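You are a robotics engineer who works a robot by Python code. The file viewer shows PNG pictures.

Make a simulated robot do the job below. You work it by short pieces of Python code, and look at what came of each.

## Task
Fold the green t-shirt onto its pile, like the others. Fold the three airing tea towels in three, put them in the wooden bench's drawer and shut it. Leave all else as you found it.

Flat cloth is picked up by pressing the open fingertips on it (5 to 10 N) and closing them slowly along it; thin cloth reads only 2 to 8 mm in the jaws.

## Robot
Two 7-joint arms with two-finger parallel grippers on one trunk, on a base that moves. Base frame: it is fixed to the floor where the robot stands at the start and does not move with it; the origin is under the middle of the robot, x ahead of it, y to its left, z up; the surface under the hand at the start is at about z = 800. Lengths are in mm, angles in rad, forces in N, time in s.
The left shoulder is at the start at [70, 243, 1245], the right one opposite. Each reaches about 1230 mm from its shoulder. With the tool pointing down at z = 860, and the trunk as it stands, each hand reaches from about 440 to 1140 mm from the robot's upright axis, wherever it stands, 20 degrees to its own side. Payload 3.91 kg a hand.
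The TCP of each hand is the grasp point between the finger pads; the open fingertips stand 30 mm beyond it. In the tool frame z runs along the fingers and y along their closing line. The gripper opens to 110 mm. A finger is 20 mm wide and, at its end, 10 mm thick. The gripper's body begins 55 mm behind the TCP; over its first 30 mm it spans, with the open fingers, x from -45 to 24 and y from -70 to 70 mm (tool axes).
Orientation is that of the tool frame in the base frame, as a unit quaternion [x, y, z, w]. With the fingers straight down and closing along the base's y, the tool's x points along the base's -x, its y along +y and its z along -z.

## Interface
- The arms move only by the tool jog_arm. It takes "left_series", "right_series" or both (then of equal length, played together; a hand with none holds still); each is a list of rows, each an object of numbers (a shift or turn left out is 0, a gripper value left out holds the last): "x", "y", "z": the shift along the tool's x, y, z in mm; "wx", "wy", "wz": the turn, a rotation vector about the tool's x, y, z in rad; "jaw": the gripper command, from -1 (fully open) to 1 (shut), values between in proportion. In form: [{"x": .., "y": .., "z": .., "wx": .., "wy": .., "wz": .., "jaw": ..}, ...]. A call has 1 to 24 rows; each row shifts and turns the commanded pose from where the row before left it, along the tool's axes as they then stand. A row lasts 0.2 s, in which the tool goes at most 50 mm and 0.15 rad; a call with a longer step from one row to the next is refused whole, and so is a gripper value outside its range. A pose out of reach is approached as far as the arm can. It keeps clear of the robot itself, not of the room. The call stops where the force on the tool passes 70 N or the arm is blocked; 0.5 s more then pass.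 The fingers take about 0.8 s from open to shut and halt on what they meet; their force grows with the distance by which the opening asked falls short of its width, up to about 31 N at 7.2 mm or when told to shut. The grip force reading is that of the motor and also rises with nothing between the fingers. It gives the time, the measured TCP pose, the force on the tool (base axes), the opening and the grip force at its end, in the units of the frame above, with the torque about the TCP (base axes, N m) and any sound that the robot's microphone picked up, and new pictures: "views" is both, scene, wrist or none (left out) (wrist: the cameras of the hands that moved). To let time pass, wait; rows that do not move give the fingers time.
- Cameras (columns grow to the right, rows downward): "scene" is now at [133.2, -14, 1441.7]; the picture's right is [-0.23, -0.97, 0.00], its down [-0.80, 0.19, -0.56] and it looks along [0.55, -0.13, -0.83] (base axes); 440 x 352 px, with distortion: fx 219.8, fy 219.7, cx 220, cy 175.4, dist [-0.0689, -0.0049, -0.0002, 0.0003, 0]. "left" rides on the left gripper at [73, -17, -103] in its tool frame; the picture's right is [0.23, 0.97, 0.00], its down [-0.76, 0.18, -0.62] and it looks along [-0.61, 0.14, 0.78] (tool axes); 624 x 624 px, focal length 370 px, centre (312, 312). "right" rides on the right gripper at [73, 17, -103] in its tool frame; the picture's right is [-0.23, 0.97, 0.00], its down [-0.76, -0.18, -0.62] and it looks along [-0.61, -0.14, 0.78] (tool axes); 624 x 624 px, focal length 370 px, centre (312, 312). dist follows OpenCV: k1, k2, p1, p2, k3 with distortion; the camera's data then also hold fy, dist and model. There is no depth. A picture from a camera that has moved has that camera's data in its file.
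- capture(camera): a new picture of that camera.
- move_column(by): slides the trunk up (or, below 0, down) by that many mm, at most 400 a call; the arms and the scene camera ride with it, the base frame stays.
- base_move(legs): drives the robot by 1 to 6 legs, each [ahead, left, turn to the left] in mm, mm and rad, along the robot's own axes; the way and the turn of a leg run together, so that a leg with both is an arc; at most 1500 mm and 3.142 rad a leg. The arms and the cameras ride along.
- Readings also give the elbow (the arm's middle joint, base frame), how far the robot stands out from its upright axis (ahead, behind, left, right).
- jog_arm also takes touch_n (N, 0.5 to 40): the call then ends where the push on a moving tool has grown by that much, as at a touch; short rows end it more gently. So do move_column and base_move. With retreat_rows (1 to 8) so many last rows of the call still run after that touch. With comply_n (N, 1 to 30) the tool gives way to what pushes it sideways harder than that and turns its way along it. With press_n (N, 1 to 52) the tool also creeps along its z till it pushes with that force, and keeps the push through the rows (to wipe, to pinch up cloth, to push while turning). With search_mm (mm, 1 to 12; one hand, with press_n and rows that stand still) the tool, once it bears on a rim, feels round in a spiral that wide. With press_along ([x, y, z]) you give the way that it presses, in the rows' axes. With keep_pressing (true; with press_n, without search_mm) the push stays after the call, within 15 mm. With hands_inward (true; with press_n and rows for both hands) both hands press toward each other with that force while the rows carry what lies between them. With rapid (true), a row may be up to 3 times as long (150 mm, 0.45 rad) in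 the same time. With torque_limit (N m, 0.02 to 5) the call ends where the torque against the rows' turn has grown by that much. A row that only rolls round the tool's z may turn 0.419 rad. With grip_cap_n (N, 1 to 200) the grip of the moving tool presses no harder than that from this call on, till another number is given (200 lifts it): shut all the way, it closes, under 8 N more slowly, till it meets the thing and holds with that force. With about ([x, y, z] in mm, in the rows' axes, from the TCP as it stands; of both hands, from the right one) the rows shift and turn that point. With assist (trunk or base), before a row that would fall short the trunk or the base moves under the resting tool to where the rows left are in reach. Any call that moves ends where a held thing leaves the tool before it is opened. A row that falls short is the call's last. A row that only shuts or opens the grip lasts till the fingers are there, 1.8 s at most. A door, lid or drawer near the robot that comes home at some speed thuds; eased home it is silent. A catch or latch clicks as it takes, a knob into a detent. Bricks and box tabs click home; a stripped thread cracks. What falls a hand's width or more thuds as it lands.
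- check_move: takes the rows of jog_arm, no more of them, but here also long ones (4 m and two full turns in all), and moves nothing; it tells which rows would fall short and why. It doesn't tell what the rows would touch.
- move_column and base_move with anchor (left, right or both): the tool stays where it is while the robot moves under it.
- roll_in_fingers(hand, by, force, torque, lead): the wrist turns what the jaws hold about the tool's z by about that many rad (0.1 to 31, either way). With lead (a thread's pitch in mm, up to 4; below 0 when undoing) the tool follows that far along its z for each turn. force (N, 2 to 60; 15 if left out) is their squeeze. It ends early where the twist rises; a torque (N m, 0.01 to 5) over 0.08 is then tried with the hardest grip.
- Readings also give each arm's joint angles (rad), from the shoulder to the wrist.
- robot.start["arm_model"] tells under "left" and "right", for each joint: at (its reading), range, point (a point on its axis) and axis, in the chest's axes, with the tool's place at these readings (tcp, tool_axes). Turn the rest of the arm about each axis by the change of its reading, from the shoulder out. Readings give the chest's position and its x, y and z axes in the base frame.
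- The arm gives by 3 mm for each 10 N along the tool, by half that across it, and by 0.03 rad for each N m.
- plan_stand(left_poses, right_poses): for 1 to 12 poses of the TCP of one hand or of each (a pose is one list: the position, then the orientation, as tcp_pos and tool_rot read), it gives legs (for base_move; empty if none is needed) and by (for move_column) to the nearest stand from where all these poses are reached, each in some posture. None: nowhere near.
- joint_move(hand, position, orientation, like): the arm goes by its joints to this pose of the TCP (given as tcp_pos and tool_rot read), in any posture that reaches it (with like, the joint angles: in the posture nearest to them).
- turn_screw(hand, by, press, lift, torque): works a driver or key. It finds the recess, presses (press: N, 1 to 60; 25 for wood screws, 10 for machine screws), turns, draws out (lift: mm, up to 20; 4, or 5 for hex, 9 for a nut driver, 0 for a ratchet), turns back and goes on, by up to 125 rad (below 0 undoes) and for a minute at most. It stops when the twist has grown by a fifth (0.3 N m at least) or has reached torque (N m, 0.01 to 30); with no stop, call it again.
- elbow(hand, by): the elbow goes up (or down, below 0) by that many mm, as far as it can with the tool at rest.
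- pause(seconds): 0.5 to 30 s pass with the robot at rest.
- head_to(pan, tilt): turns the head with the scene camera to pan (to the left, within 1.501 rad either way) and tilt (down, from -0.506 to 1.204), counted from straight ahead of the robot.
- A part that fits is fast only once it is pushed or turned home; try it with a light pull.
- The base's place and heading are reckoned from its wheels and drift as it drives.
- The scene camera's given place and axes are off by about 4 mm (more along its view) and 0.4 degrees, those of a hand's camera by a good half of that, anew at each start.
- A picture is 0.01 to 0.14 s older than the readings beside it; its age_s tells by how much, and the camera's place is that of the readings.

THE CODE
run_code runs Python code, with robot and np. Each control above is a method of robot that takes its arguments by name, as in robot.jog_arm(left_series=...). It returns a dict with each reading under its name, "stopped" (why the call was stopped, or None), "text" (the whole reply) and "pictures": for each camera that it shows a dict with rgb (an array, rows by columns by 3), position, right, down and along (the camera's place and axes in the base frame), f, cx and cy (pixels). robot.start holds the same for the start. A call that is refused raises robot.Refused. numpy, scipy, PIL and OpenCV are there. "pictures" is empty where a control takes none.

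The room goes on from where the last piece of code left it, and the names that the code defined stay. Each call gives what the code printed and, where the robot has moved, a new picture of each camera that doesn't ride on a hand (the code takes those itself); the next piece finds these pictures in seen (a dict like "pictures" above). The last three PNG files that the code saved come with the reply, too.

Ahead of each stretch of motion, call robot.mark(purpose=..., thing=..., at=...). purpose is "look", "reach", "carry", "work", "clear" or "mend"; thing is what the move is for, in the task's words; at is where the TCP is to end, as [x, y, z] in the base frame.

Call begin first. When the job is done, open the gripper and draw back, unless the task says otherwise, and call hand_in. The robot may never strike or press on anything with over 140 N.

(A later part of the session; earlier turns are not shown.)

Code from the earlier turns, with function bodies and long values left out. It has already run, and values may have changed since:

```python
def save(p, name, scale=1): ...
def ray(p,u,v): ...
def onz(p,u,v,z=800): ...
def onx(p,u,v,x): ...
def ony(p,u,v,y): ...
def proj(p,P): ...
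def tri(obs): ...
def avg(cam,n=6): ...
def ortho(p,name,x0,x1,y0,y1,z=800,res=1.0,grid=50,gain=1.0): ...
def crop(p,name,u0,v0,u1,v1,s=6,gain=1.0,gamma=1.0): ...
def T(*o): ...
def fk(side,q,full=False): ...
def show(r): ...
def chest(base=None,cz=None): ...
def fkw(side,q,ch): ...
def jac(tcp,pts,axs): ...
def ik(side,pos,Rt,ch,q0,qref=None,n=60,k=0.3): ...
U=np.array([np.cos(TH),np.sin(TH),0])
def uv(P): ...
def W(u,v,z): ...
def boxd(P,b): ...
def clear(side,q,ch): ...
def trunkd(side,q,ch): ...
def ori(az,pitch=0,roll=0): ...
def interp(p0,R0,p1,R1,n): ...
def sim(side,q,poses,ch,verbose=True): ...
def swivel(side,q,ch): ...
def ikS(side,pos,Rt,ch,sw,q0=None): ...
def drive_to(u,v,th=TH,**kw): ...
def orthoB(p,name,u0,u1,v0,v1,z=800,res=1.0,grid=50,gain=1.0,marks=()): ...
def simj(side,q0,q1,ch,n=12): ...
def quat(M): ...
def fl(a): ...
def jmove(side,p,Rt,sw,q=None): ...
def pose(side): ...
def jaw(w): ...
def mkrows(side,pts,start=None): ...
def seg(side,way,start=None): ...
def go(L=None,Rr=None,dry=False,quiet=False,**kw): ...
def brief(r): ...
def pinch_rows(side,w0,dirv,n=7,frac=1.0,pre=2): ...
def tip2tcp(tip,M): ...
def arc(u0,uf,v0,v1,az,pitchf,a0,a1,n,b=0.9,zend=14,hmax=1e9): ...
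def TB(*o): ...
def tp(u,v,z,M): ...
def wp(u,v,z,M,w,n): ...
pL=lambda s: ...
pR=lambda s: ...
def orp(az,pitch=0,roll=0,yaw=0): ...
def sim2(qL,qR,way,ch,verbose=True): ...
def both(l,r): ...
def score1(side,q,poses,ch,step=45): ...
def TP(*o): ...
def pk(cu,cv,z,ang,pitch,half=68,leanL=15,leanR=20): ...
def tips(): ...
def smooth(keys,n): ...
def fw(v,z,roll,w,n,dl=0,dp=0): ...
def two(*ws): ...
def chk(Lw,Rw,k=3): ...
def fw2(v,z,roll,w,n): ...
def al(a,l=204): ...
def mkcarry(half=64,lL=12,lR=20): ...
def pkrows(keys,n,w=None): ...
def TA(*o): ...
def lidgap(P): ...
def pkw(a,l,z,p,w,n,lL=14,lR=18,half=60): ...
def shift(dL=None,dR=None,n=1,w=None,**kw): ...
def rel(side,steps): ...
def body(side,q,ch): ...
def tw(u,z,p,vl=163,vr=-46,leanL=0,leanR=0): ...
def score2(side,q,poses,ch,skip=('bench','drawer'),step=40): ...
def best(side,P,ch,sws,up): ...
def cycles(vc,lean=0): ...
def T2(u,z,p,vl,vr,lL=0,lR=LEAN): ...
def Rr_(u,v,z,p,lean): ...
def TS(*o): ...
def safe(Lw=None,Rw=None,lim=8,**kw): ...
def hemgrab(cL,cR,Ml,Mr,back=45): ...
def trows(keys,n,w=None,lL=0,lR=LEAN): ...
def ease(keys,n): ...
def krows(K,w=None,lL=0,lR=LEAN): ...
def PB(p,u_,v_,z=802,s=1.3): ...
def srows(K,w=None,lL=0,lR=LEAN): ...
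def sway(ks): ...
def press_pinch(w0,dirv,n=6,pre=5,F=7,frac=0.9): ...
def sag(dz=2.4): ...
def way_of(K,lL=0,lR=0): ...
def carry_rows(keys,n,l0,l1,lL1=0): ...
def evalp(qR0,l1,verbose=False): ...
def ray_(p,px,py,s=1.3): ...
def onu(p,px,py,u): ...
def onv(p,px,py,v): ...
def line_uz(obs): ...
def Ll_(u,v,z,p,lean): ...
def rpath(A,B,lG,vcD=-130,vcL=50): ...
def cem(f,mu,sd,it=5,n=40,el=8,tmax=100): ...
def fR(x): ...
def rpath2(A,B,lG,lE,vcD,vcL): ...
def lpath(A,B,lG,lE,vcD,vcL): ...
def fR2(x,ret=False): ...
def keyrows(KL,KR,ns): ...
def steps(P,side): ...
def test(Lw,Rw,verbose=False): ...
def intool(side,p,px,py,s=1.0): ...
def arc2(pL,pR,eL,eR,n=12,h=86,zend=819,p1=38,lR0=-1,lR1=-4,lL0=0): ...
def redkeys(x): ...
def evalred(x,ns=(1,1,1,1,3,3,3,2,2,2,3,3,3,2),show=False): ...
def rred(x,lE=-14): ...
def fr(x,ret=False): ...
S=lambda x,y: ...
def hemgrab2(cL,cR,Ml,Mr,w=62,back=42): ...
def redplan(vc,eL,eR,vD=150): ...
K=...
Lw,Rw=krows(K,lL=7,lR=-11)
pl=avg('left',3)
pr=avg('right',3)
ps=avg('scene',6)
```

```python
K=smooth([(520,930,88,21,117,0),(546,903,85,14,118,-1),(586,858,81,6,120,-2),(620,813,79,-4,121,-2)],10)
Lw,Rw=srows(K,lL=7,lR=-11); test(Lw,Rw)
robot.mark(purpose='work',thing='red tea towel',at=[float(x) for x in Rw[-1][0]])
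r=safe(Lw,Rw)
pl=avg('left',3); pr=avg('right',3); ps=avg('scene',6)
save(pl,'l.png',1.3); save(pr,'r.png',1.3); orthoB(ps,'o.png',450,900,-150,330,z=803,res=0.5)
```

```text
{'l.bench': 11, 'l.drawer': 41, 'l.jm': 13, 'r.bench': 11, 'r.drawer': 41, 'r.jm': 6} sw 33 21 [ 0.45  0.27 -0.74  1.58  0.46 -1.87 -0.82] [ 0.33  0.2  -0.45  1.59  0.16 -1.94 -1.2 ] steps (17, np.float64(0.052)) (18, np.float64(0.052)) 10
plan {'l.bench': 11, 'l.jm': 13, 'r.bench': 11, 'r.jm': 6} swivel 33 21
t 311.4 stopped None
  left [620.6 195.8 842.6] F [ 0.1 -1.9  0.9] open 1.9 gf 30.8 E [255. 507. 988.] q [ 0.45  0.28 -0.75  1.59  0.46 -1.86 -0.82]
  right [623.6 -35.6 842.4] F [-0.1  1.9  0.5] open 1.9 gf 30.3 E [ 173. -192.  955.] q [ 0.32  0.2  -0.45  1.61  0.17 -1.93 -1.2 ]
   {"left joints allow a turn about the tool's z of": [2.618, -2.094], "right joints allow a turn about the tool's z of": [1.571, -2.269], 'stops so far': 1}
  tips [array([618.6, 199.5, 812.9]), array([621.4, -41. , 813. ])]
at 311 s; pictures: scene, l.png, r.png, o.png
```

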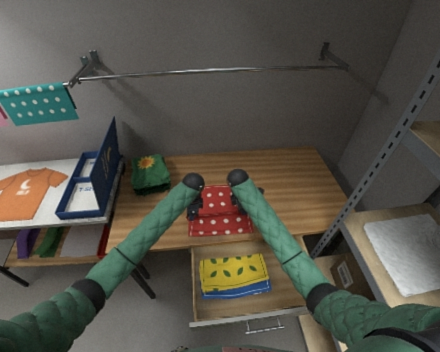

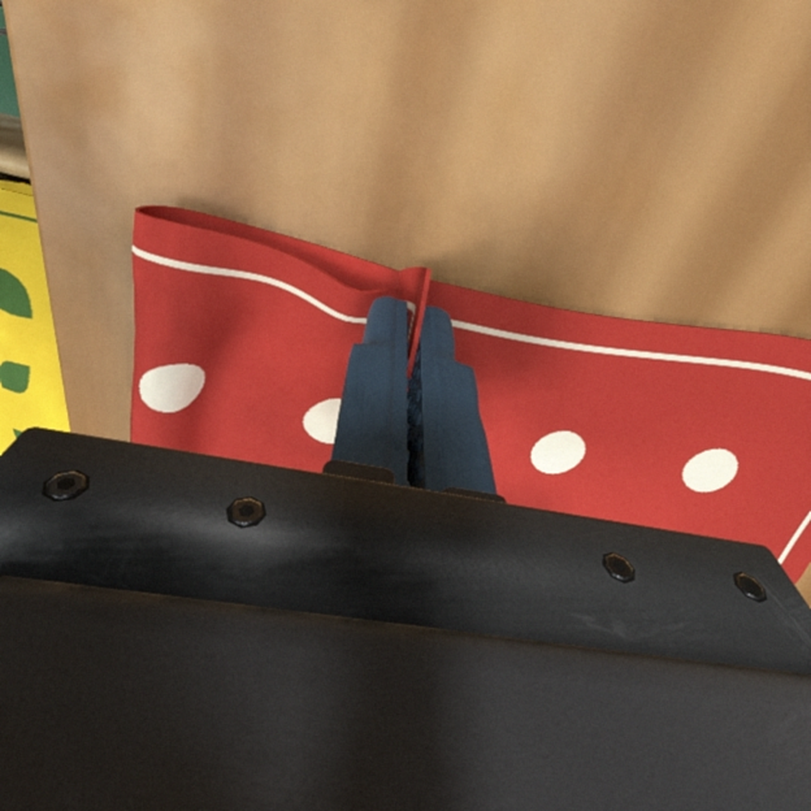

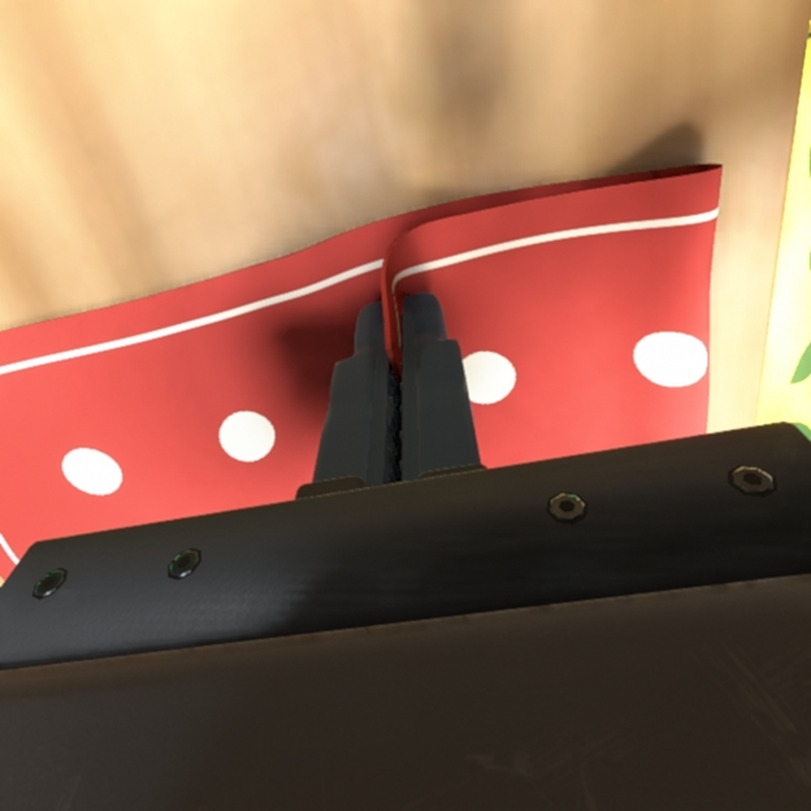

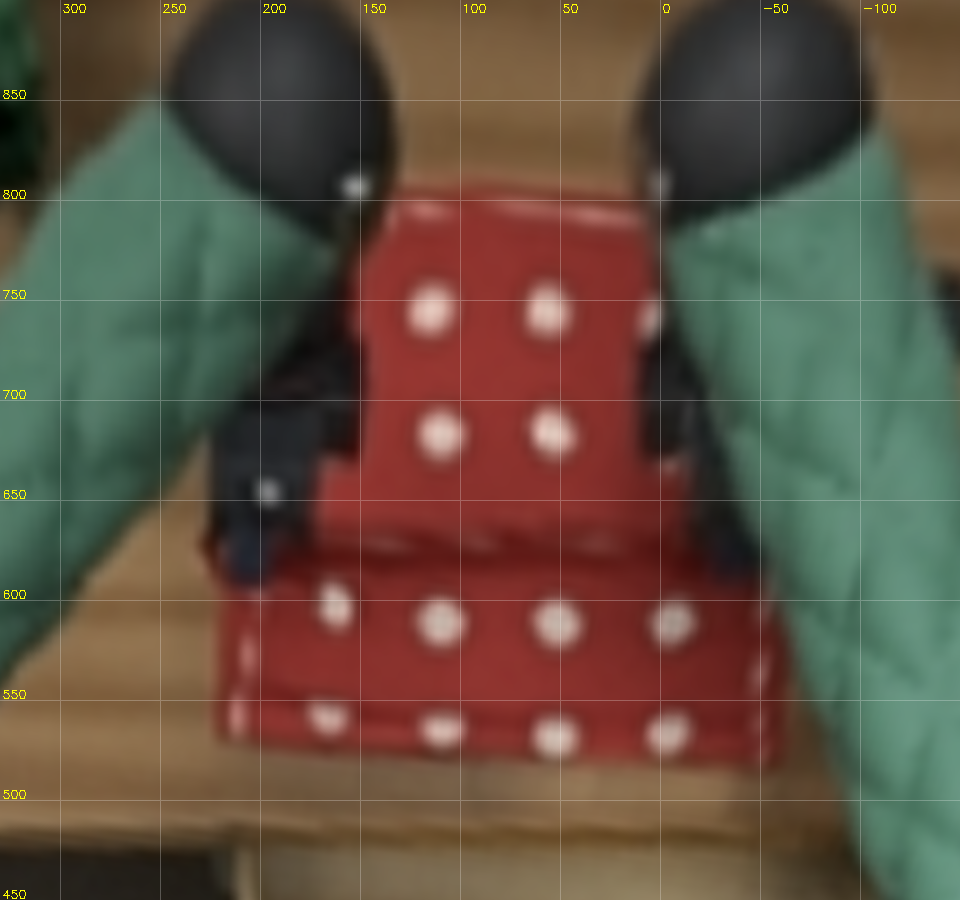

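```python
print('near crease',PB(pl,135,209,810),PB(pr,721,165,810))
robot.mark(purpose='reach',thing='red tea towel',at=[float(x) for x in W(784,-44,833)])
KL=[(618,200,813,-4,7,0),(627,200,814,-4,7,22),(668,200,815,-3,5,30),(738,201,845,0,1,40),(780,202,826,0,0,42)]
KR=[(622,-42,813,-4,-11,0),(631,-42,814,-4,-11,22),(672,-42,815,-3,-9,30),(742,-43,845,0,-4,40),(784,-44,826,0,-1,42)]
Lw,Rw=keyrows(KL,KR,[2,4,3,3]); test(Lw,Rw)
r=safe(Lw,Rw)
pl=avg('left',3); pr=avg('right',3); ps=avg('scene',6)
save(pl,'l.png',1.3); save(pr,'r.png',1.3); orthoB(ps,'o.png',450,900,-150,330,z=803,res=0.5)
```

```text
near crease [534.5 214.9] [523.4 -65. ]
{'l.bench': 11, 'l.drawer': 41, 'l.jm': 14, 'r.bench': 11, 'r.drawer': 41, 'r.jm': 6} sw 33 18 [ 0.65  0.19 -0.68  1.22  0.52 -1.66 -0.99] [ 0.57  0.12 -0.37  1.22  0.28 -1.72 -1.32] steps (29, np.float64(0.037)) (29, np.float64(0.041)) 12
plan {'l.bench': 11, 'l.jm': 14, 'r.bench': 11, 'r.jm': 6} swivel 33 18
t 314.4 stopped None
  left [780.7 202.7 855.3] F [0.4 0.3 0.4] open 41.0 gf 0.0 E [ 344.  465. 1041.] q [ 0.65  0.2  -0.68  1.24  0.53 -1.66 -0.98]
  right [784.7 -43.7 855. ] F [-0.3  0.2  0.2] open 41.0 gf 0.1 E [ 290. -159. 1013.] q [ 0.56  0.13 -0.37  1.24  0.27 -1.72 -1.31]
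   {"left joints allow a turn about the tool's z of": [2.269, -2.967], "right joints allow a turn about the tool's z of": [2.269, -1.92], 'stops so far': 1}
  tips [array([780.5, 202.7, 825.3]), array([784.7, -44.5, 825. ])]
at 314 s; pictures: scene, l.png, r.png, o.png
```

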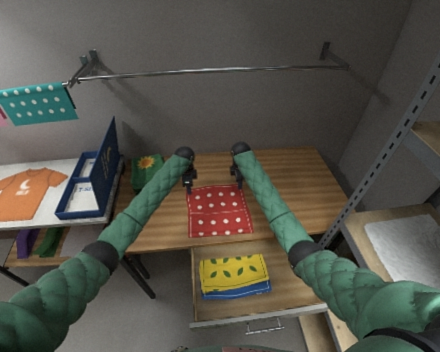

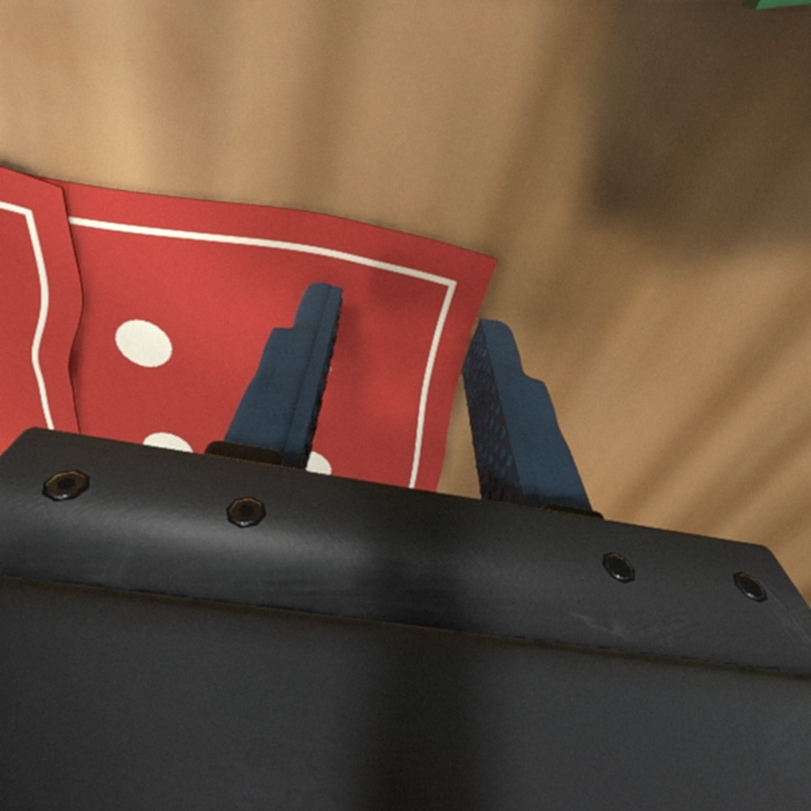

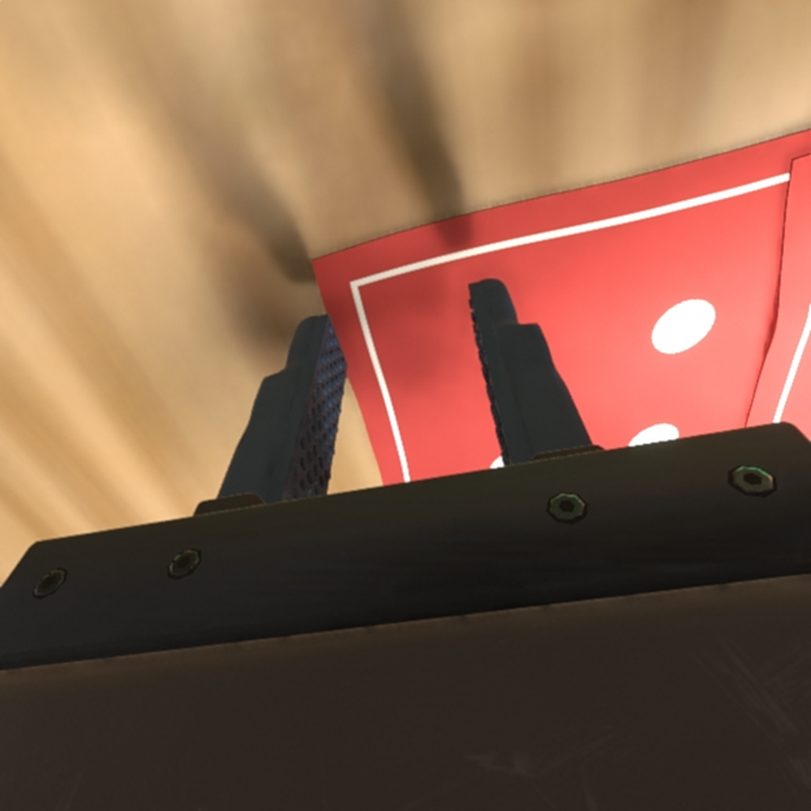

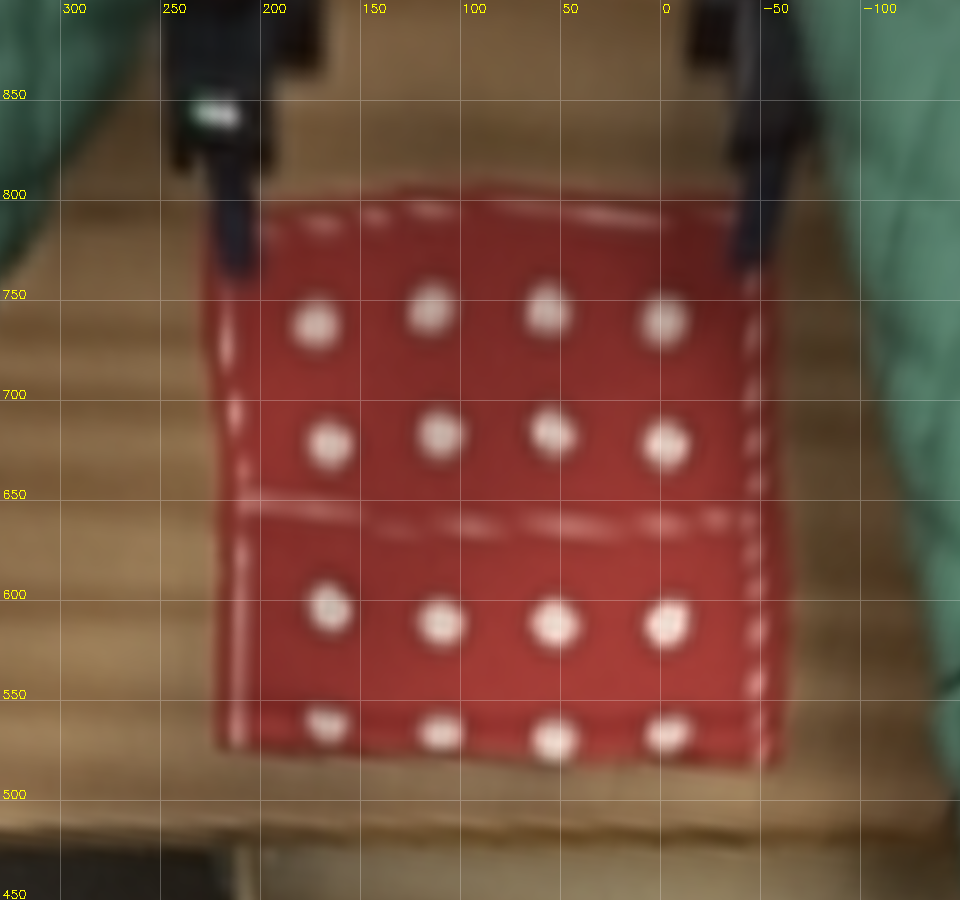

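```python
print('inner hem',PB(pl,62,186,805),PB(pr,792,160,805))
cL=PB(pl,497,259,803); cR=PB(pr,312,261,803); print(cL,cR)
Ml=Ll_(0,0,0,0.5,0)[1]; Mr=Rr_(0,0,0,0.5,-0.5)[1]
Lw=seg('left',[(tp(cL[0]-26,cL[1]-21,811,Ml),Ml,42,1),(tp(cL[0]-26,cL[1]-21,806,Ml),Ml,42,1)])
Rw=seg('right',[(tp(cR[0]-26,cR[1]+21,811,Mr),Mr,42,1),(tp(cR[0]-26,cR[1]+21,806,Mr),Mr,42,1)])
r=safe(Lw,Rw)
press_pinch(42,-U,n=9,pre=5,F=8,frac=0.75); sag()
pl=avg('left',3); pr=avg('right',3)
save(pl,'l.png',1.3); save(pr,'r.png',1.3)
```

```text
inner hem [671.9 214.4] [664.7 -61.5]
[806.7 222.2] [811.7 -63.9]
plan {'l.bench': 5, 'r.bench': 5} swivel 34 18
t 315.8 stopped None
  left [781.2 200.8 836.5] F [0.3 0.3 0.1] open 41.0 gf 0.2 E [ 341.  461. 1038.] q [ 0.64  0.19 -0.7   1.21  0.51 -1.61 -0.98]
  right [785.2 -42.8 836.8] F [ 0.  -0.3  0.1] open 41.0 gf 0.1 E [ 287. -158. 1010.] q [ 0.55  0.13 -0.37  1.21  0.28 -1.68 -1.32]
   {"left joints allow a turn about the tool's z of": [2.269, -2.967], "right joints allow a turn about the tool's z of": [2.269, -1.92], 'stops so far': 1}
  tips [array([781.6, 201. , 806.5]), array([785.5, -43.1, 806.8])]
t 319.3 stopped None
  left [767.  200.5 831.7] F [2.  0.4 8.5] open 3.8 gf 4.4 E [ 331.  466. 1031.] q [ 0.62  0.2  -0.7   1.24  0.5  -1.61 -0.98]
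  right [770.4 -42.5 831.9] F [1.9 0.2 7.1] open 3.5 gf 4.8 E [ 274. -162. 1002.] q [ 0.52  0.13 -0.37  1.24  0.28 -1.68 -1.31]
   {'left_mean force': [2.22, -0.12, 8.26], 'right_mean force': [2.19, 0.31, 8.48], "left joints allow a turn about the tool's z of": [2.269, -2.793], "right joints allow a turn about the tool's z of": [2.094, -1.92], 'stops so far': 1}
  tips [array([767.5, 200.6, 801.7]), array([770.8, -42.7, 801.9])]
at 319 s; pictures: scene, l.png, r.png
```

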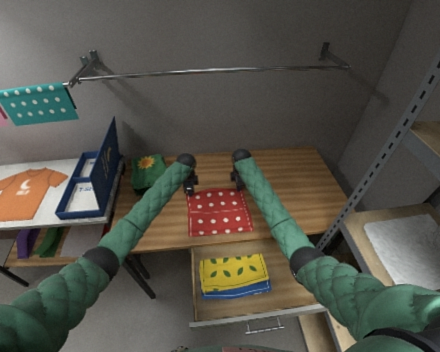

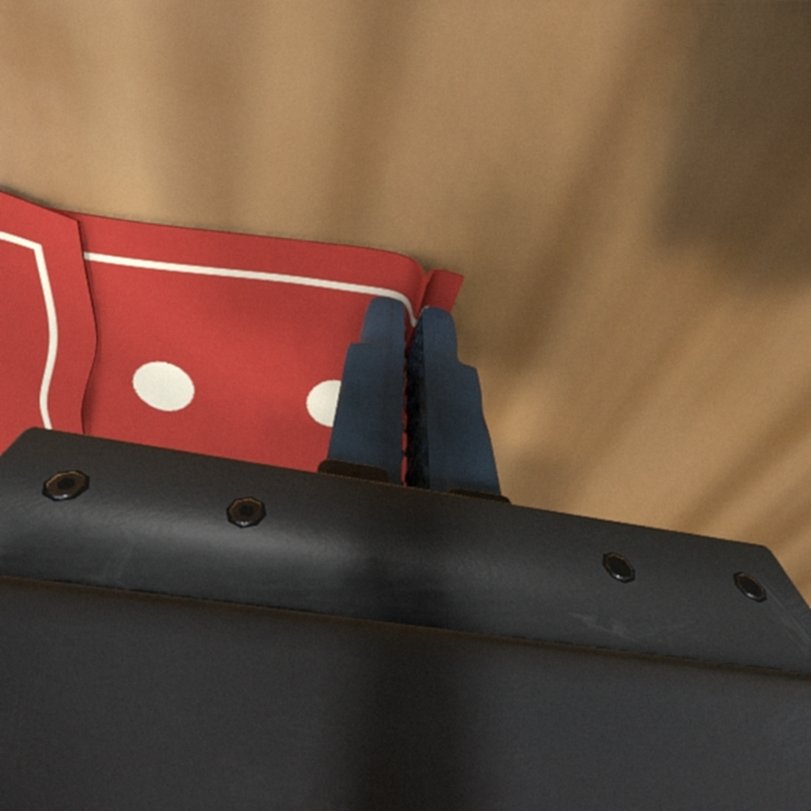

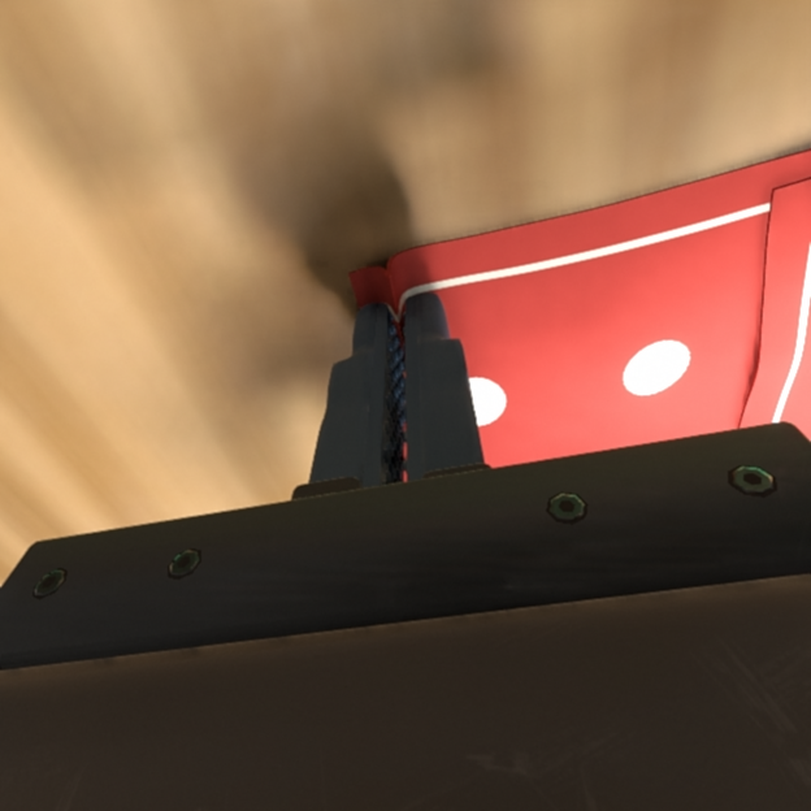

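```python
Lw,Rw=arc2((767.5,200.6),(770.8,-42.7),(590,197),(579,-45),n=13,h=83,lR0=-0.5,lR1=-4)
Lw=[pose('left')+(0,)]+Lw; Rw=[pose('right')+(0,)]+Rw
test(Lw,Rw)
robot.mark(purpose='work',thing='red tea towel',at=[float(x) for x in Rw[-1][0]])
r=safe(Lw,Rw)
pl=avg('left',3); pr=avg('right',3); ps=avg('scene',6)
save(pl,'l.png',1.3); save(pr,'r.png',1.3); orthoB(ps,'o.png',450,900,-150,330,z=805,res=0.5)
```

```text
{'l.bench': -1, 'l.drawer': 28, 'l.jm': 37, 'r.bench': 0, 'r.drawer': 29, 'r.jm': 31} sw 36 21 [ 0.22  0.43 -0.83  1.89 -0.08 -1.31 -0.6 ] [-0.03  0.3  -0.41  1.94 -0.09 -1.22 -1.06] steps (34, np.float64(0.076)) (36, np.float64(0.077)) 14
plan {'l.bench': -1, 'r.bench': 0} swivel 36 21
t 322.7 stopped None
  left [569.8 197.  842.4] F [ 0.8  0.3 -0.3] open 2.6 gf 31.4 E [137. 588. 965.] q [ 0.22  0.43 -0.84  1.89 -0.09 -1.31 -0.6 ]
  right [559.7 -42.4 842.1] F [-1.  -0.9  1.3] open 2.9 gf 3.5 E [ -11. -239.  929.] q [-0.03  0.3  -0.41  1.94 -0.1  -1.22 -1.06]
   {"left joints allow a turn about the tool's z of": [3.84, -1.92], "right joints allow a turn about the tool's z of": [1.047, -3.665], 'stops so far': 1}
  tips [array([588.2, 197.1, 818.7]), array([578. , -44.5, 818.4])]
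at 323 s; pictures: scene, l.png, r.png, o.png
```

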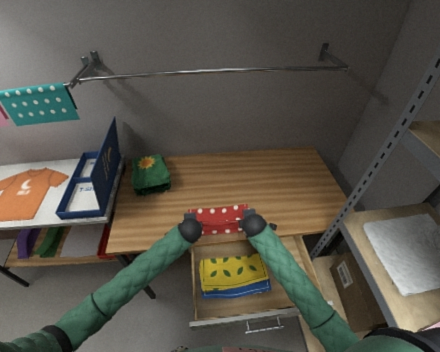

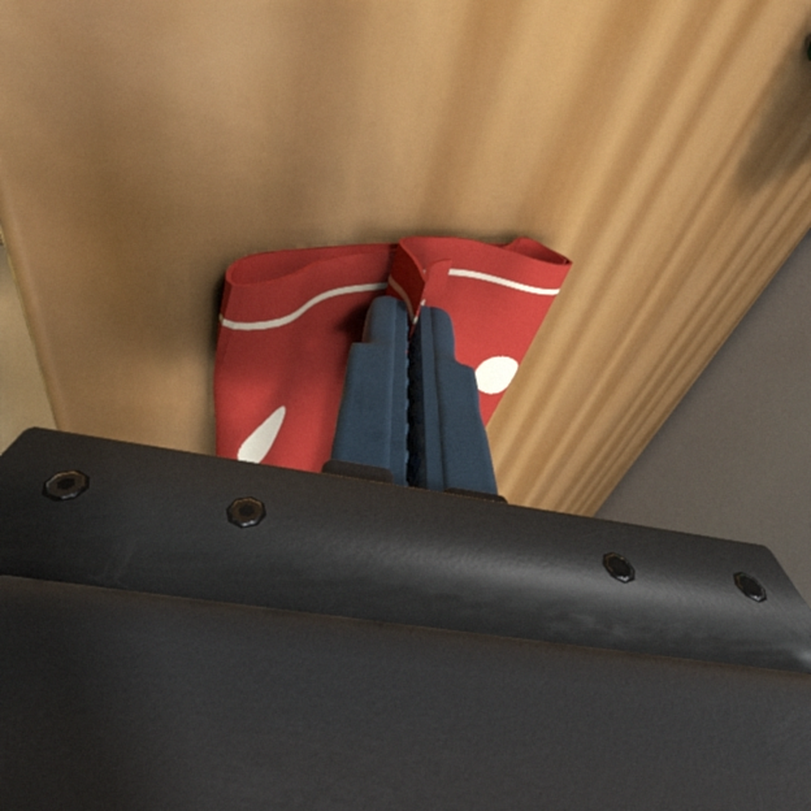

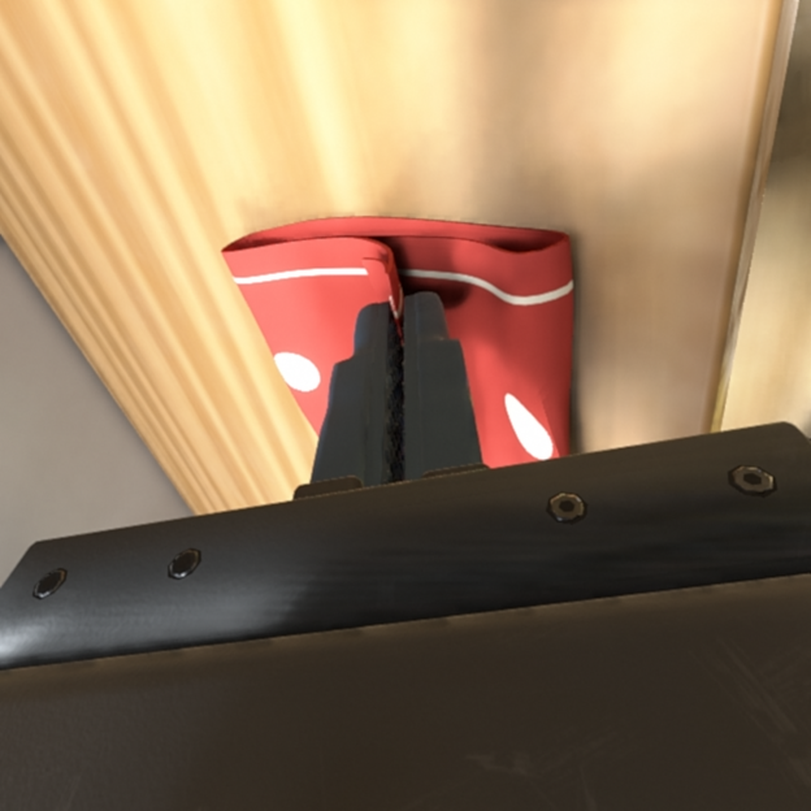

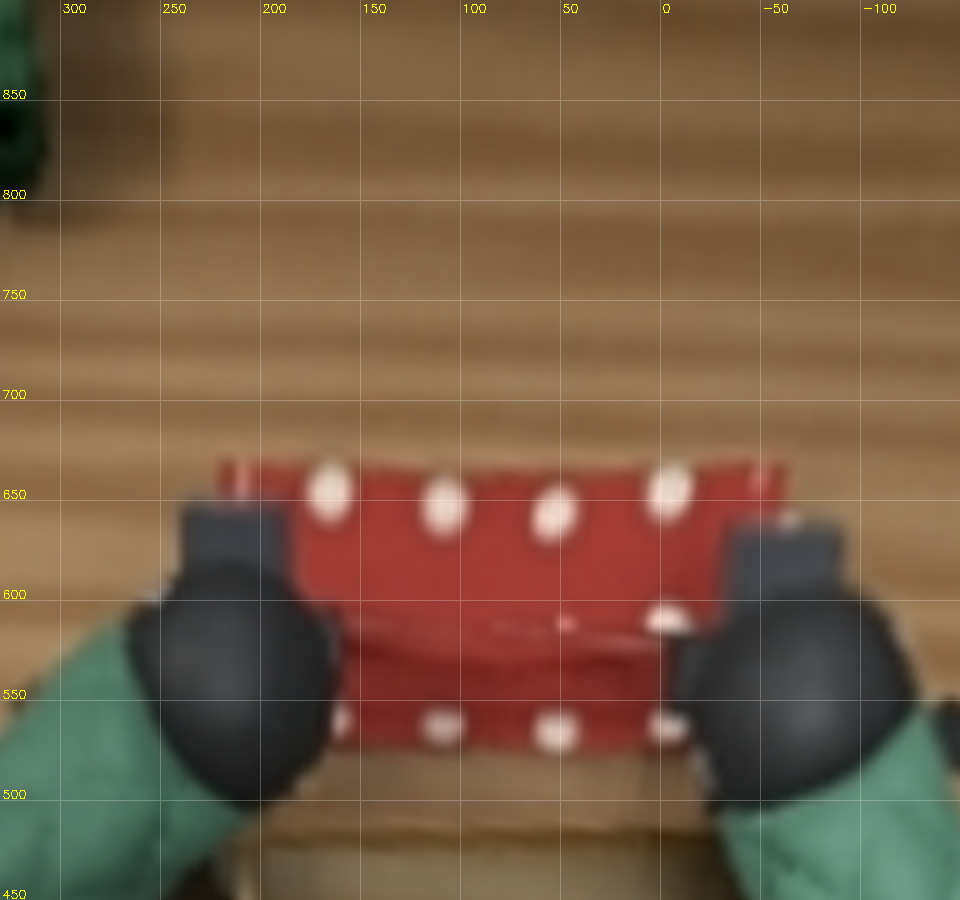

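```python
KL=[(590,197,819,38,0,0),(578,197,825,31,0,20),(568,196,840,18,0,30),(612,187,856,6,0,44),(657,179,834,0,0,46)]
KR=[(579,-45,819,38,-4,0),(567,-45,825,31,-4,20),(557,-43,840,18,-4,30),(606,-36,856,6,-3,44),(654,-28,834,0,-2,46)]
Lw,Rw=keyrows(KL,KR,[2,2,3,3]); test(Lw,Rw)
robot.mark(purpose='reach',thing='red tea towel',at=[float(x) for x in W(654,-27,834)])
r=safe(Lw,Rw)
pl=avg('left',3); pr=avg('right',3); ps=avg('scene',6)
save(pl,'l.png',1.3); save(pr,'r.png',1.3); orthoB(ps,'o.png',450,750,-150,330,z=808,res=0.5)
```

```text
{'l.bench': 4, 'l.drawer': 34, 'l.jm': 22, 'r.bench': 4, 'r.drawer': 34, 'r.jm': 13} sw 33 18 [ 0.48  0.26 -0.71  1.56  0.5  -1.77 -0.84] [ 0.34  0.17 -0.38  1.59  0.25 -1.86 -1.23] steps (21, np.float64(0.116)) (23, np.float64(0.116)) 10
plan {'l.bench': 4, 'l.jm': 22, 'r.bench': 4, 'r.jm': 13} swivel 33 18
t 325.7 stopped None
  left [658.2 179.1 863.8] F [0.1 0.2 0.3] open 46.7 gf 0.2 E [271. 500. 996.] q [ 0.48  0.26 -0.72  1.57  0.51 -1.76 -0.83]
  right [654.4 -27.4 864.1] F [ 0.3  0.  -0.4] open 44.2 gf 0.2 E [ 183. -183.  957.] q [ 0.34  0.18 -0.38  1.61  0.26 -1.86 -1.22]
   {"left joints allow a turn about the tool's z of": [2.443, -2.094], "right joints allow a turn about the tool's z of": [1.396, -2.269], 'stops so far': 1}
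  tips [array([658.1, 179.2, 833.8]), array([654.4, -28.6, 834.1])]
at 326 s; pictures: scene, l.png, r.png, o.png
```

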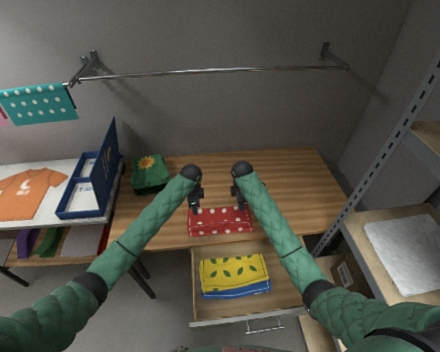

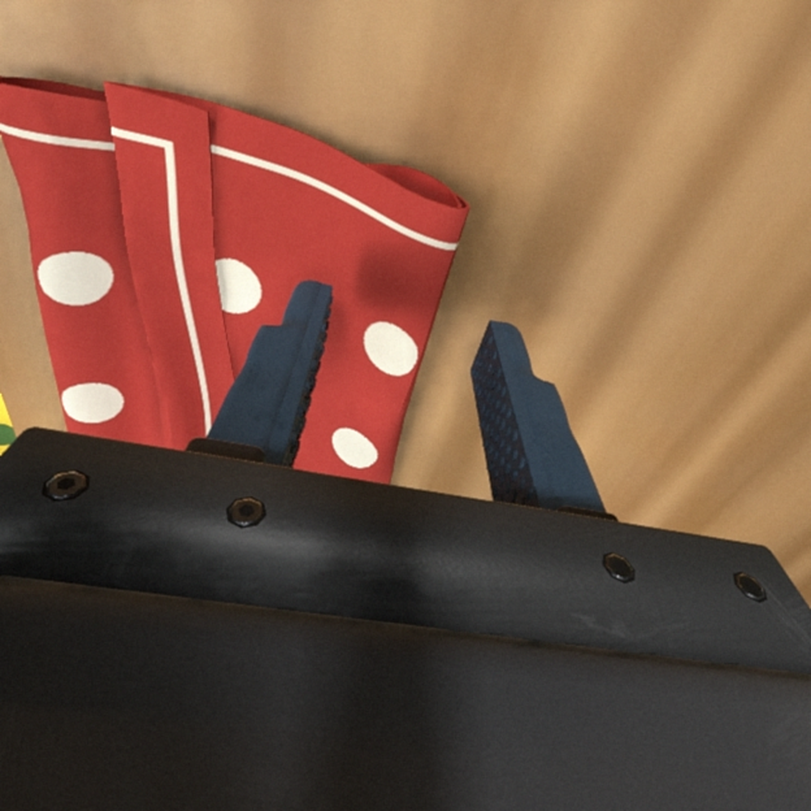

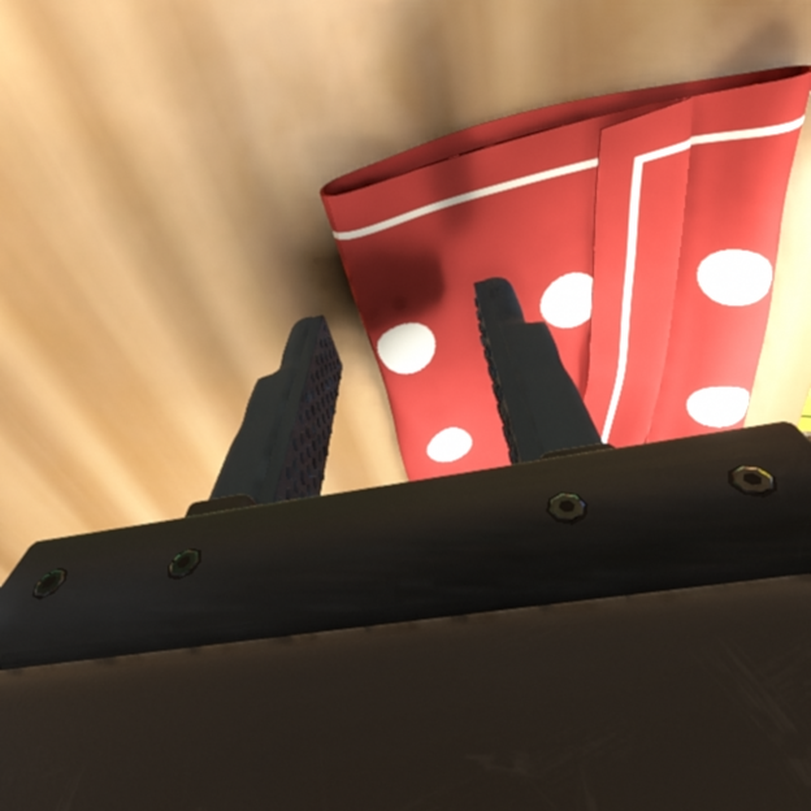

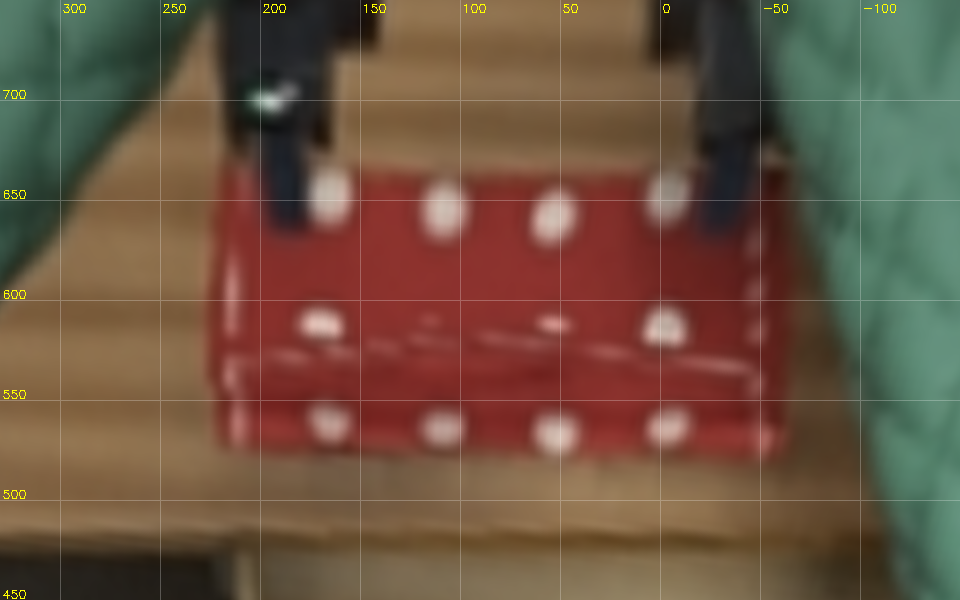

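```python
print('L',[tuple(float(a) for a in PB(pl,*q,z=812)) for q in[(469,207),(456,250),(434,320),(410,405),(391,482)]])
print('R',[tuple(float(a) for a in PB(pr,*q,z=812)) for q in[(320,193),(336,245),(360,315),(387,400),(408,480)]])
eL=PB(pl,437,310,812)[0]; eR=PB(pr,357,305,812)[0]
Lw,Rw=sway([((eL+eR)/2-18,815,75.5,-2,103.5,(eL-eR)/2,46,2,-2),((eL+eR)/2-18,808,75.5,-2,103.5,(eL-eR)/2,46,1,-2)])
r=safe(Lw,Rw)
press_pinch(46,-U,n=7,pre=5,F=7,frac=0.85); sag()
pl=avg('left',3); pr=avg('right',3)
save(pl,'l.png',1.3); save(pr,'r.png',1.3)
```

```text
L [(670.3, 212.5), (670.3, 198.6), (670.0, 172.4), (670.6, 132.6), (672.6, 85.8)]
R [(671.8, -68.0), (672.0, -51.6), (671.5, -25.8), (671.6, 12.8), (673.7, 58.9)]
plan {'l.bench': 7, 'l.jm': 24, 'r.bench': 7, 'r.jm': 15} swivel 33 18
t 326.7 stopped None
  left [652.8 178.8 838.6] F [ 0.3 -0.1  0.7] open 46.7 gf 0.1 E [266. 497. 992.] q [ 0.47  0.26 -0.72  1.52  0.52 -1.74 -0.84]
  right [653.8 -26.5 837.5] F [ 0.1  0.  -0.4] open 44.2 gf 0.1 E [ 183. -176.  956.] q [ 0.34  0.17 -0.38  1.55  0.26 -1.84 -1.23]
   {"left joints allow a turn about the tool's z of": [2.443, -2.094], "right joints allow a turn about the tool's z of": [1.396, -2.269], 'stops so far': 1}
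  tips [array([651.7, 178.7, 808.6]), array([652.8, -27.5, 807.5])]
t 329.9 stopped None
  left [633.4 178.3 832.9] F [ 1.5 -1.2  7.6] open 3.8 gf 30.7 E [252. 503. 985.] q [ 0.44  0.27 -0.73  1.56  0.51 -1.74 -0.83]
  right [635.6 -26.1 832.8] F [1.6 1.7 5.4] open 7.4 gf 8.8 E [ 167. -180.  950.] q [ 0.3   0.18 -0.38  1.58  0.26 -1.84 -1.22]
   {'left_mean force': [1.76, -1.18, 6.78], 'right_mean force': [1.94, 1.5, 6.43], "left joints allow a turn about the tool's z of": [2.443, -2.094], "right joints allow a turn about the tool's z of": [1.396, -2.269], 'stops so far': 1}
  tips [array([632.5, 178. , 802.9]), array([634.5, -26.9, 802.8])]
at 330 s; pictures: scene, l.png, r.png
```

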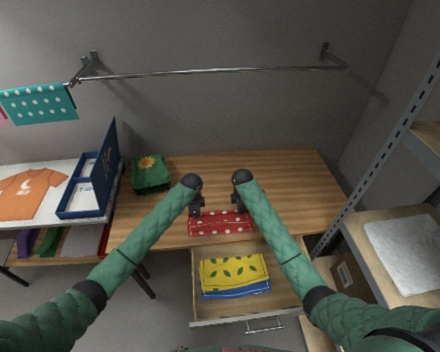

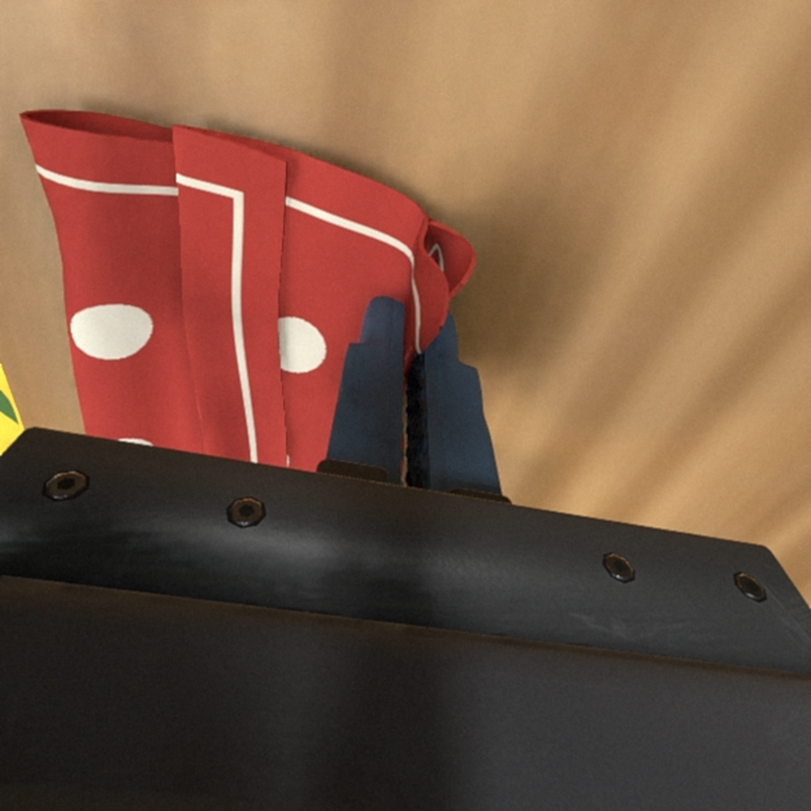

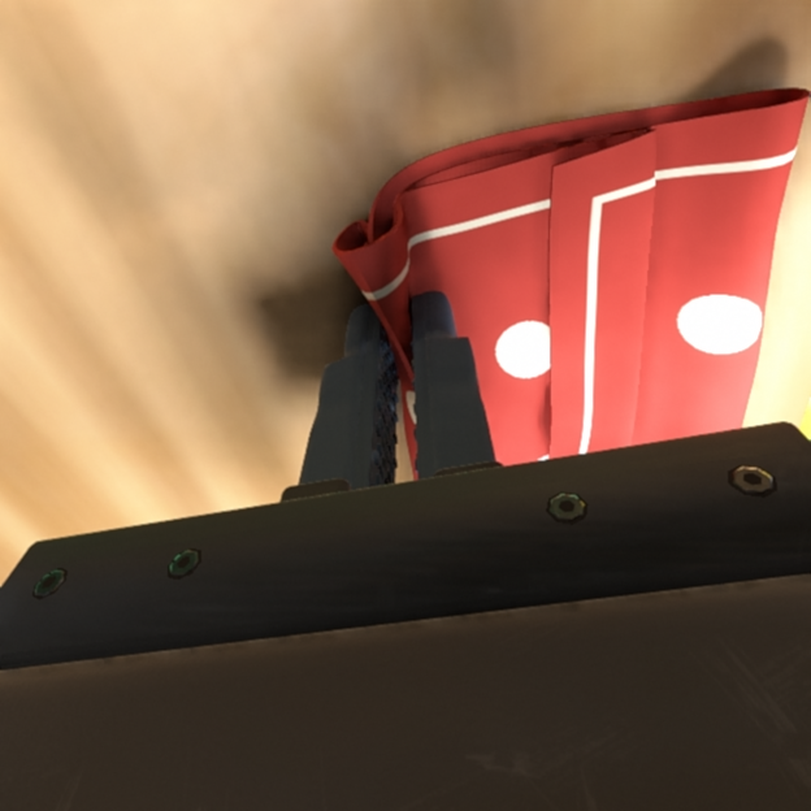

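```python
robot.mark(purpose='carry',thing='red tea towel',at=[float(x) for x in W(415,-63,755)])
keys=[(633.5,801,75.5,-2,102.5,-1),(626,845,75,2,102.5,-1),(591,895,72,10,102.5,0),(532,926,64,17,102.5,0),(462,922,53,15,102.5,0),(382,886,44,10,102.5,0),(308,850,40,6,102.5,0)]
Lw,Rw=carry_rows(keys,17,-2,-4,0); test(Lw,Rw)
r=safe(Lw,Rw)
pl=avg('left',3); pr=avg('right',3); ps=avg('scene')
crop(pl,'l.png',120,20,460,330,s=3,gain=1.5); crop(pr,'r.png',160,20,500,330,s=3); crop(ps,'s.png',160,190,340,345,s=6)
```

```text
{'l.bench': 2, 'l.drawer': 32, 'l.jm': 12, 'r.shelf': 22, 'r.bench': 3, 'r.drawer': 33, 'r.jm': 13} sw 22 21 [ 0.06  0.39 -0.94  2.21  0.2  -1.86 -0.49] [-0.3   0.4  -0.37  2.32  0.13 -1.82 -1.07] steps (44, np.float64(0.091)) (44, np.float64(0.091)) 17
plan {'l.bench': 2, 'l.jm': 12, 'r.shelf': 22, 'r.bench': 3, 'r.jm': 13} swivel 22 21
t 333.9 stopped None
  left [303.6 141.6 879.5] F [ 0.5 -0.7  0. ] open 3.8 gf 31.4 E [ 57. 570. 943.] q [ 0.06  0.39 -0.95  2.2   0.2  -1.86 -0.48]
  right [303.8 -61.9 878.6] F [0.  0.9 0.2] open 7.0 gf 7.0 E [-147. -285.  960.] q [-0.3   0.4  -0.38  2.31  0.13 -1.8  -1.08]
   {"left joints allow a turn about the tool's z of": [3.84, -1.571], "right joints allow a turn about the tool's z of": [1.222, -3.316], 'stops so far': 1}
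  tips [array([306.6, 141.7, 849.6]), array([307.1, -64.1, 848.9])]
at 334 s; pictures: scene, l.png, r.png, s.png
```

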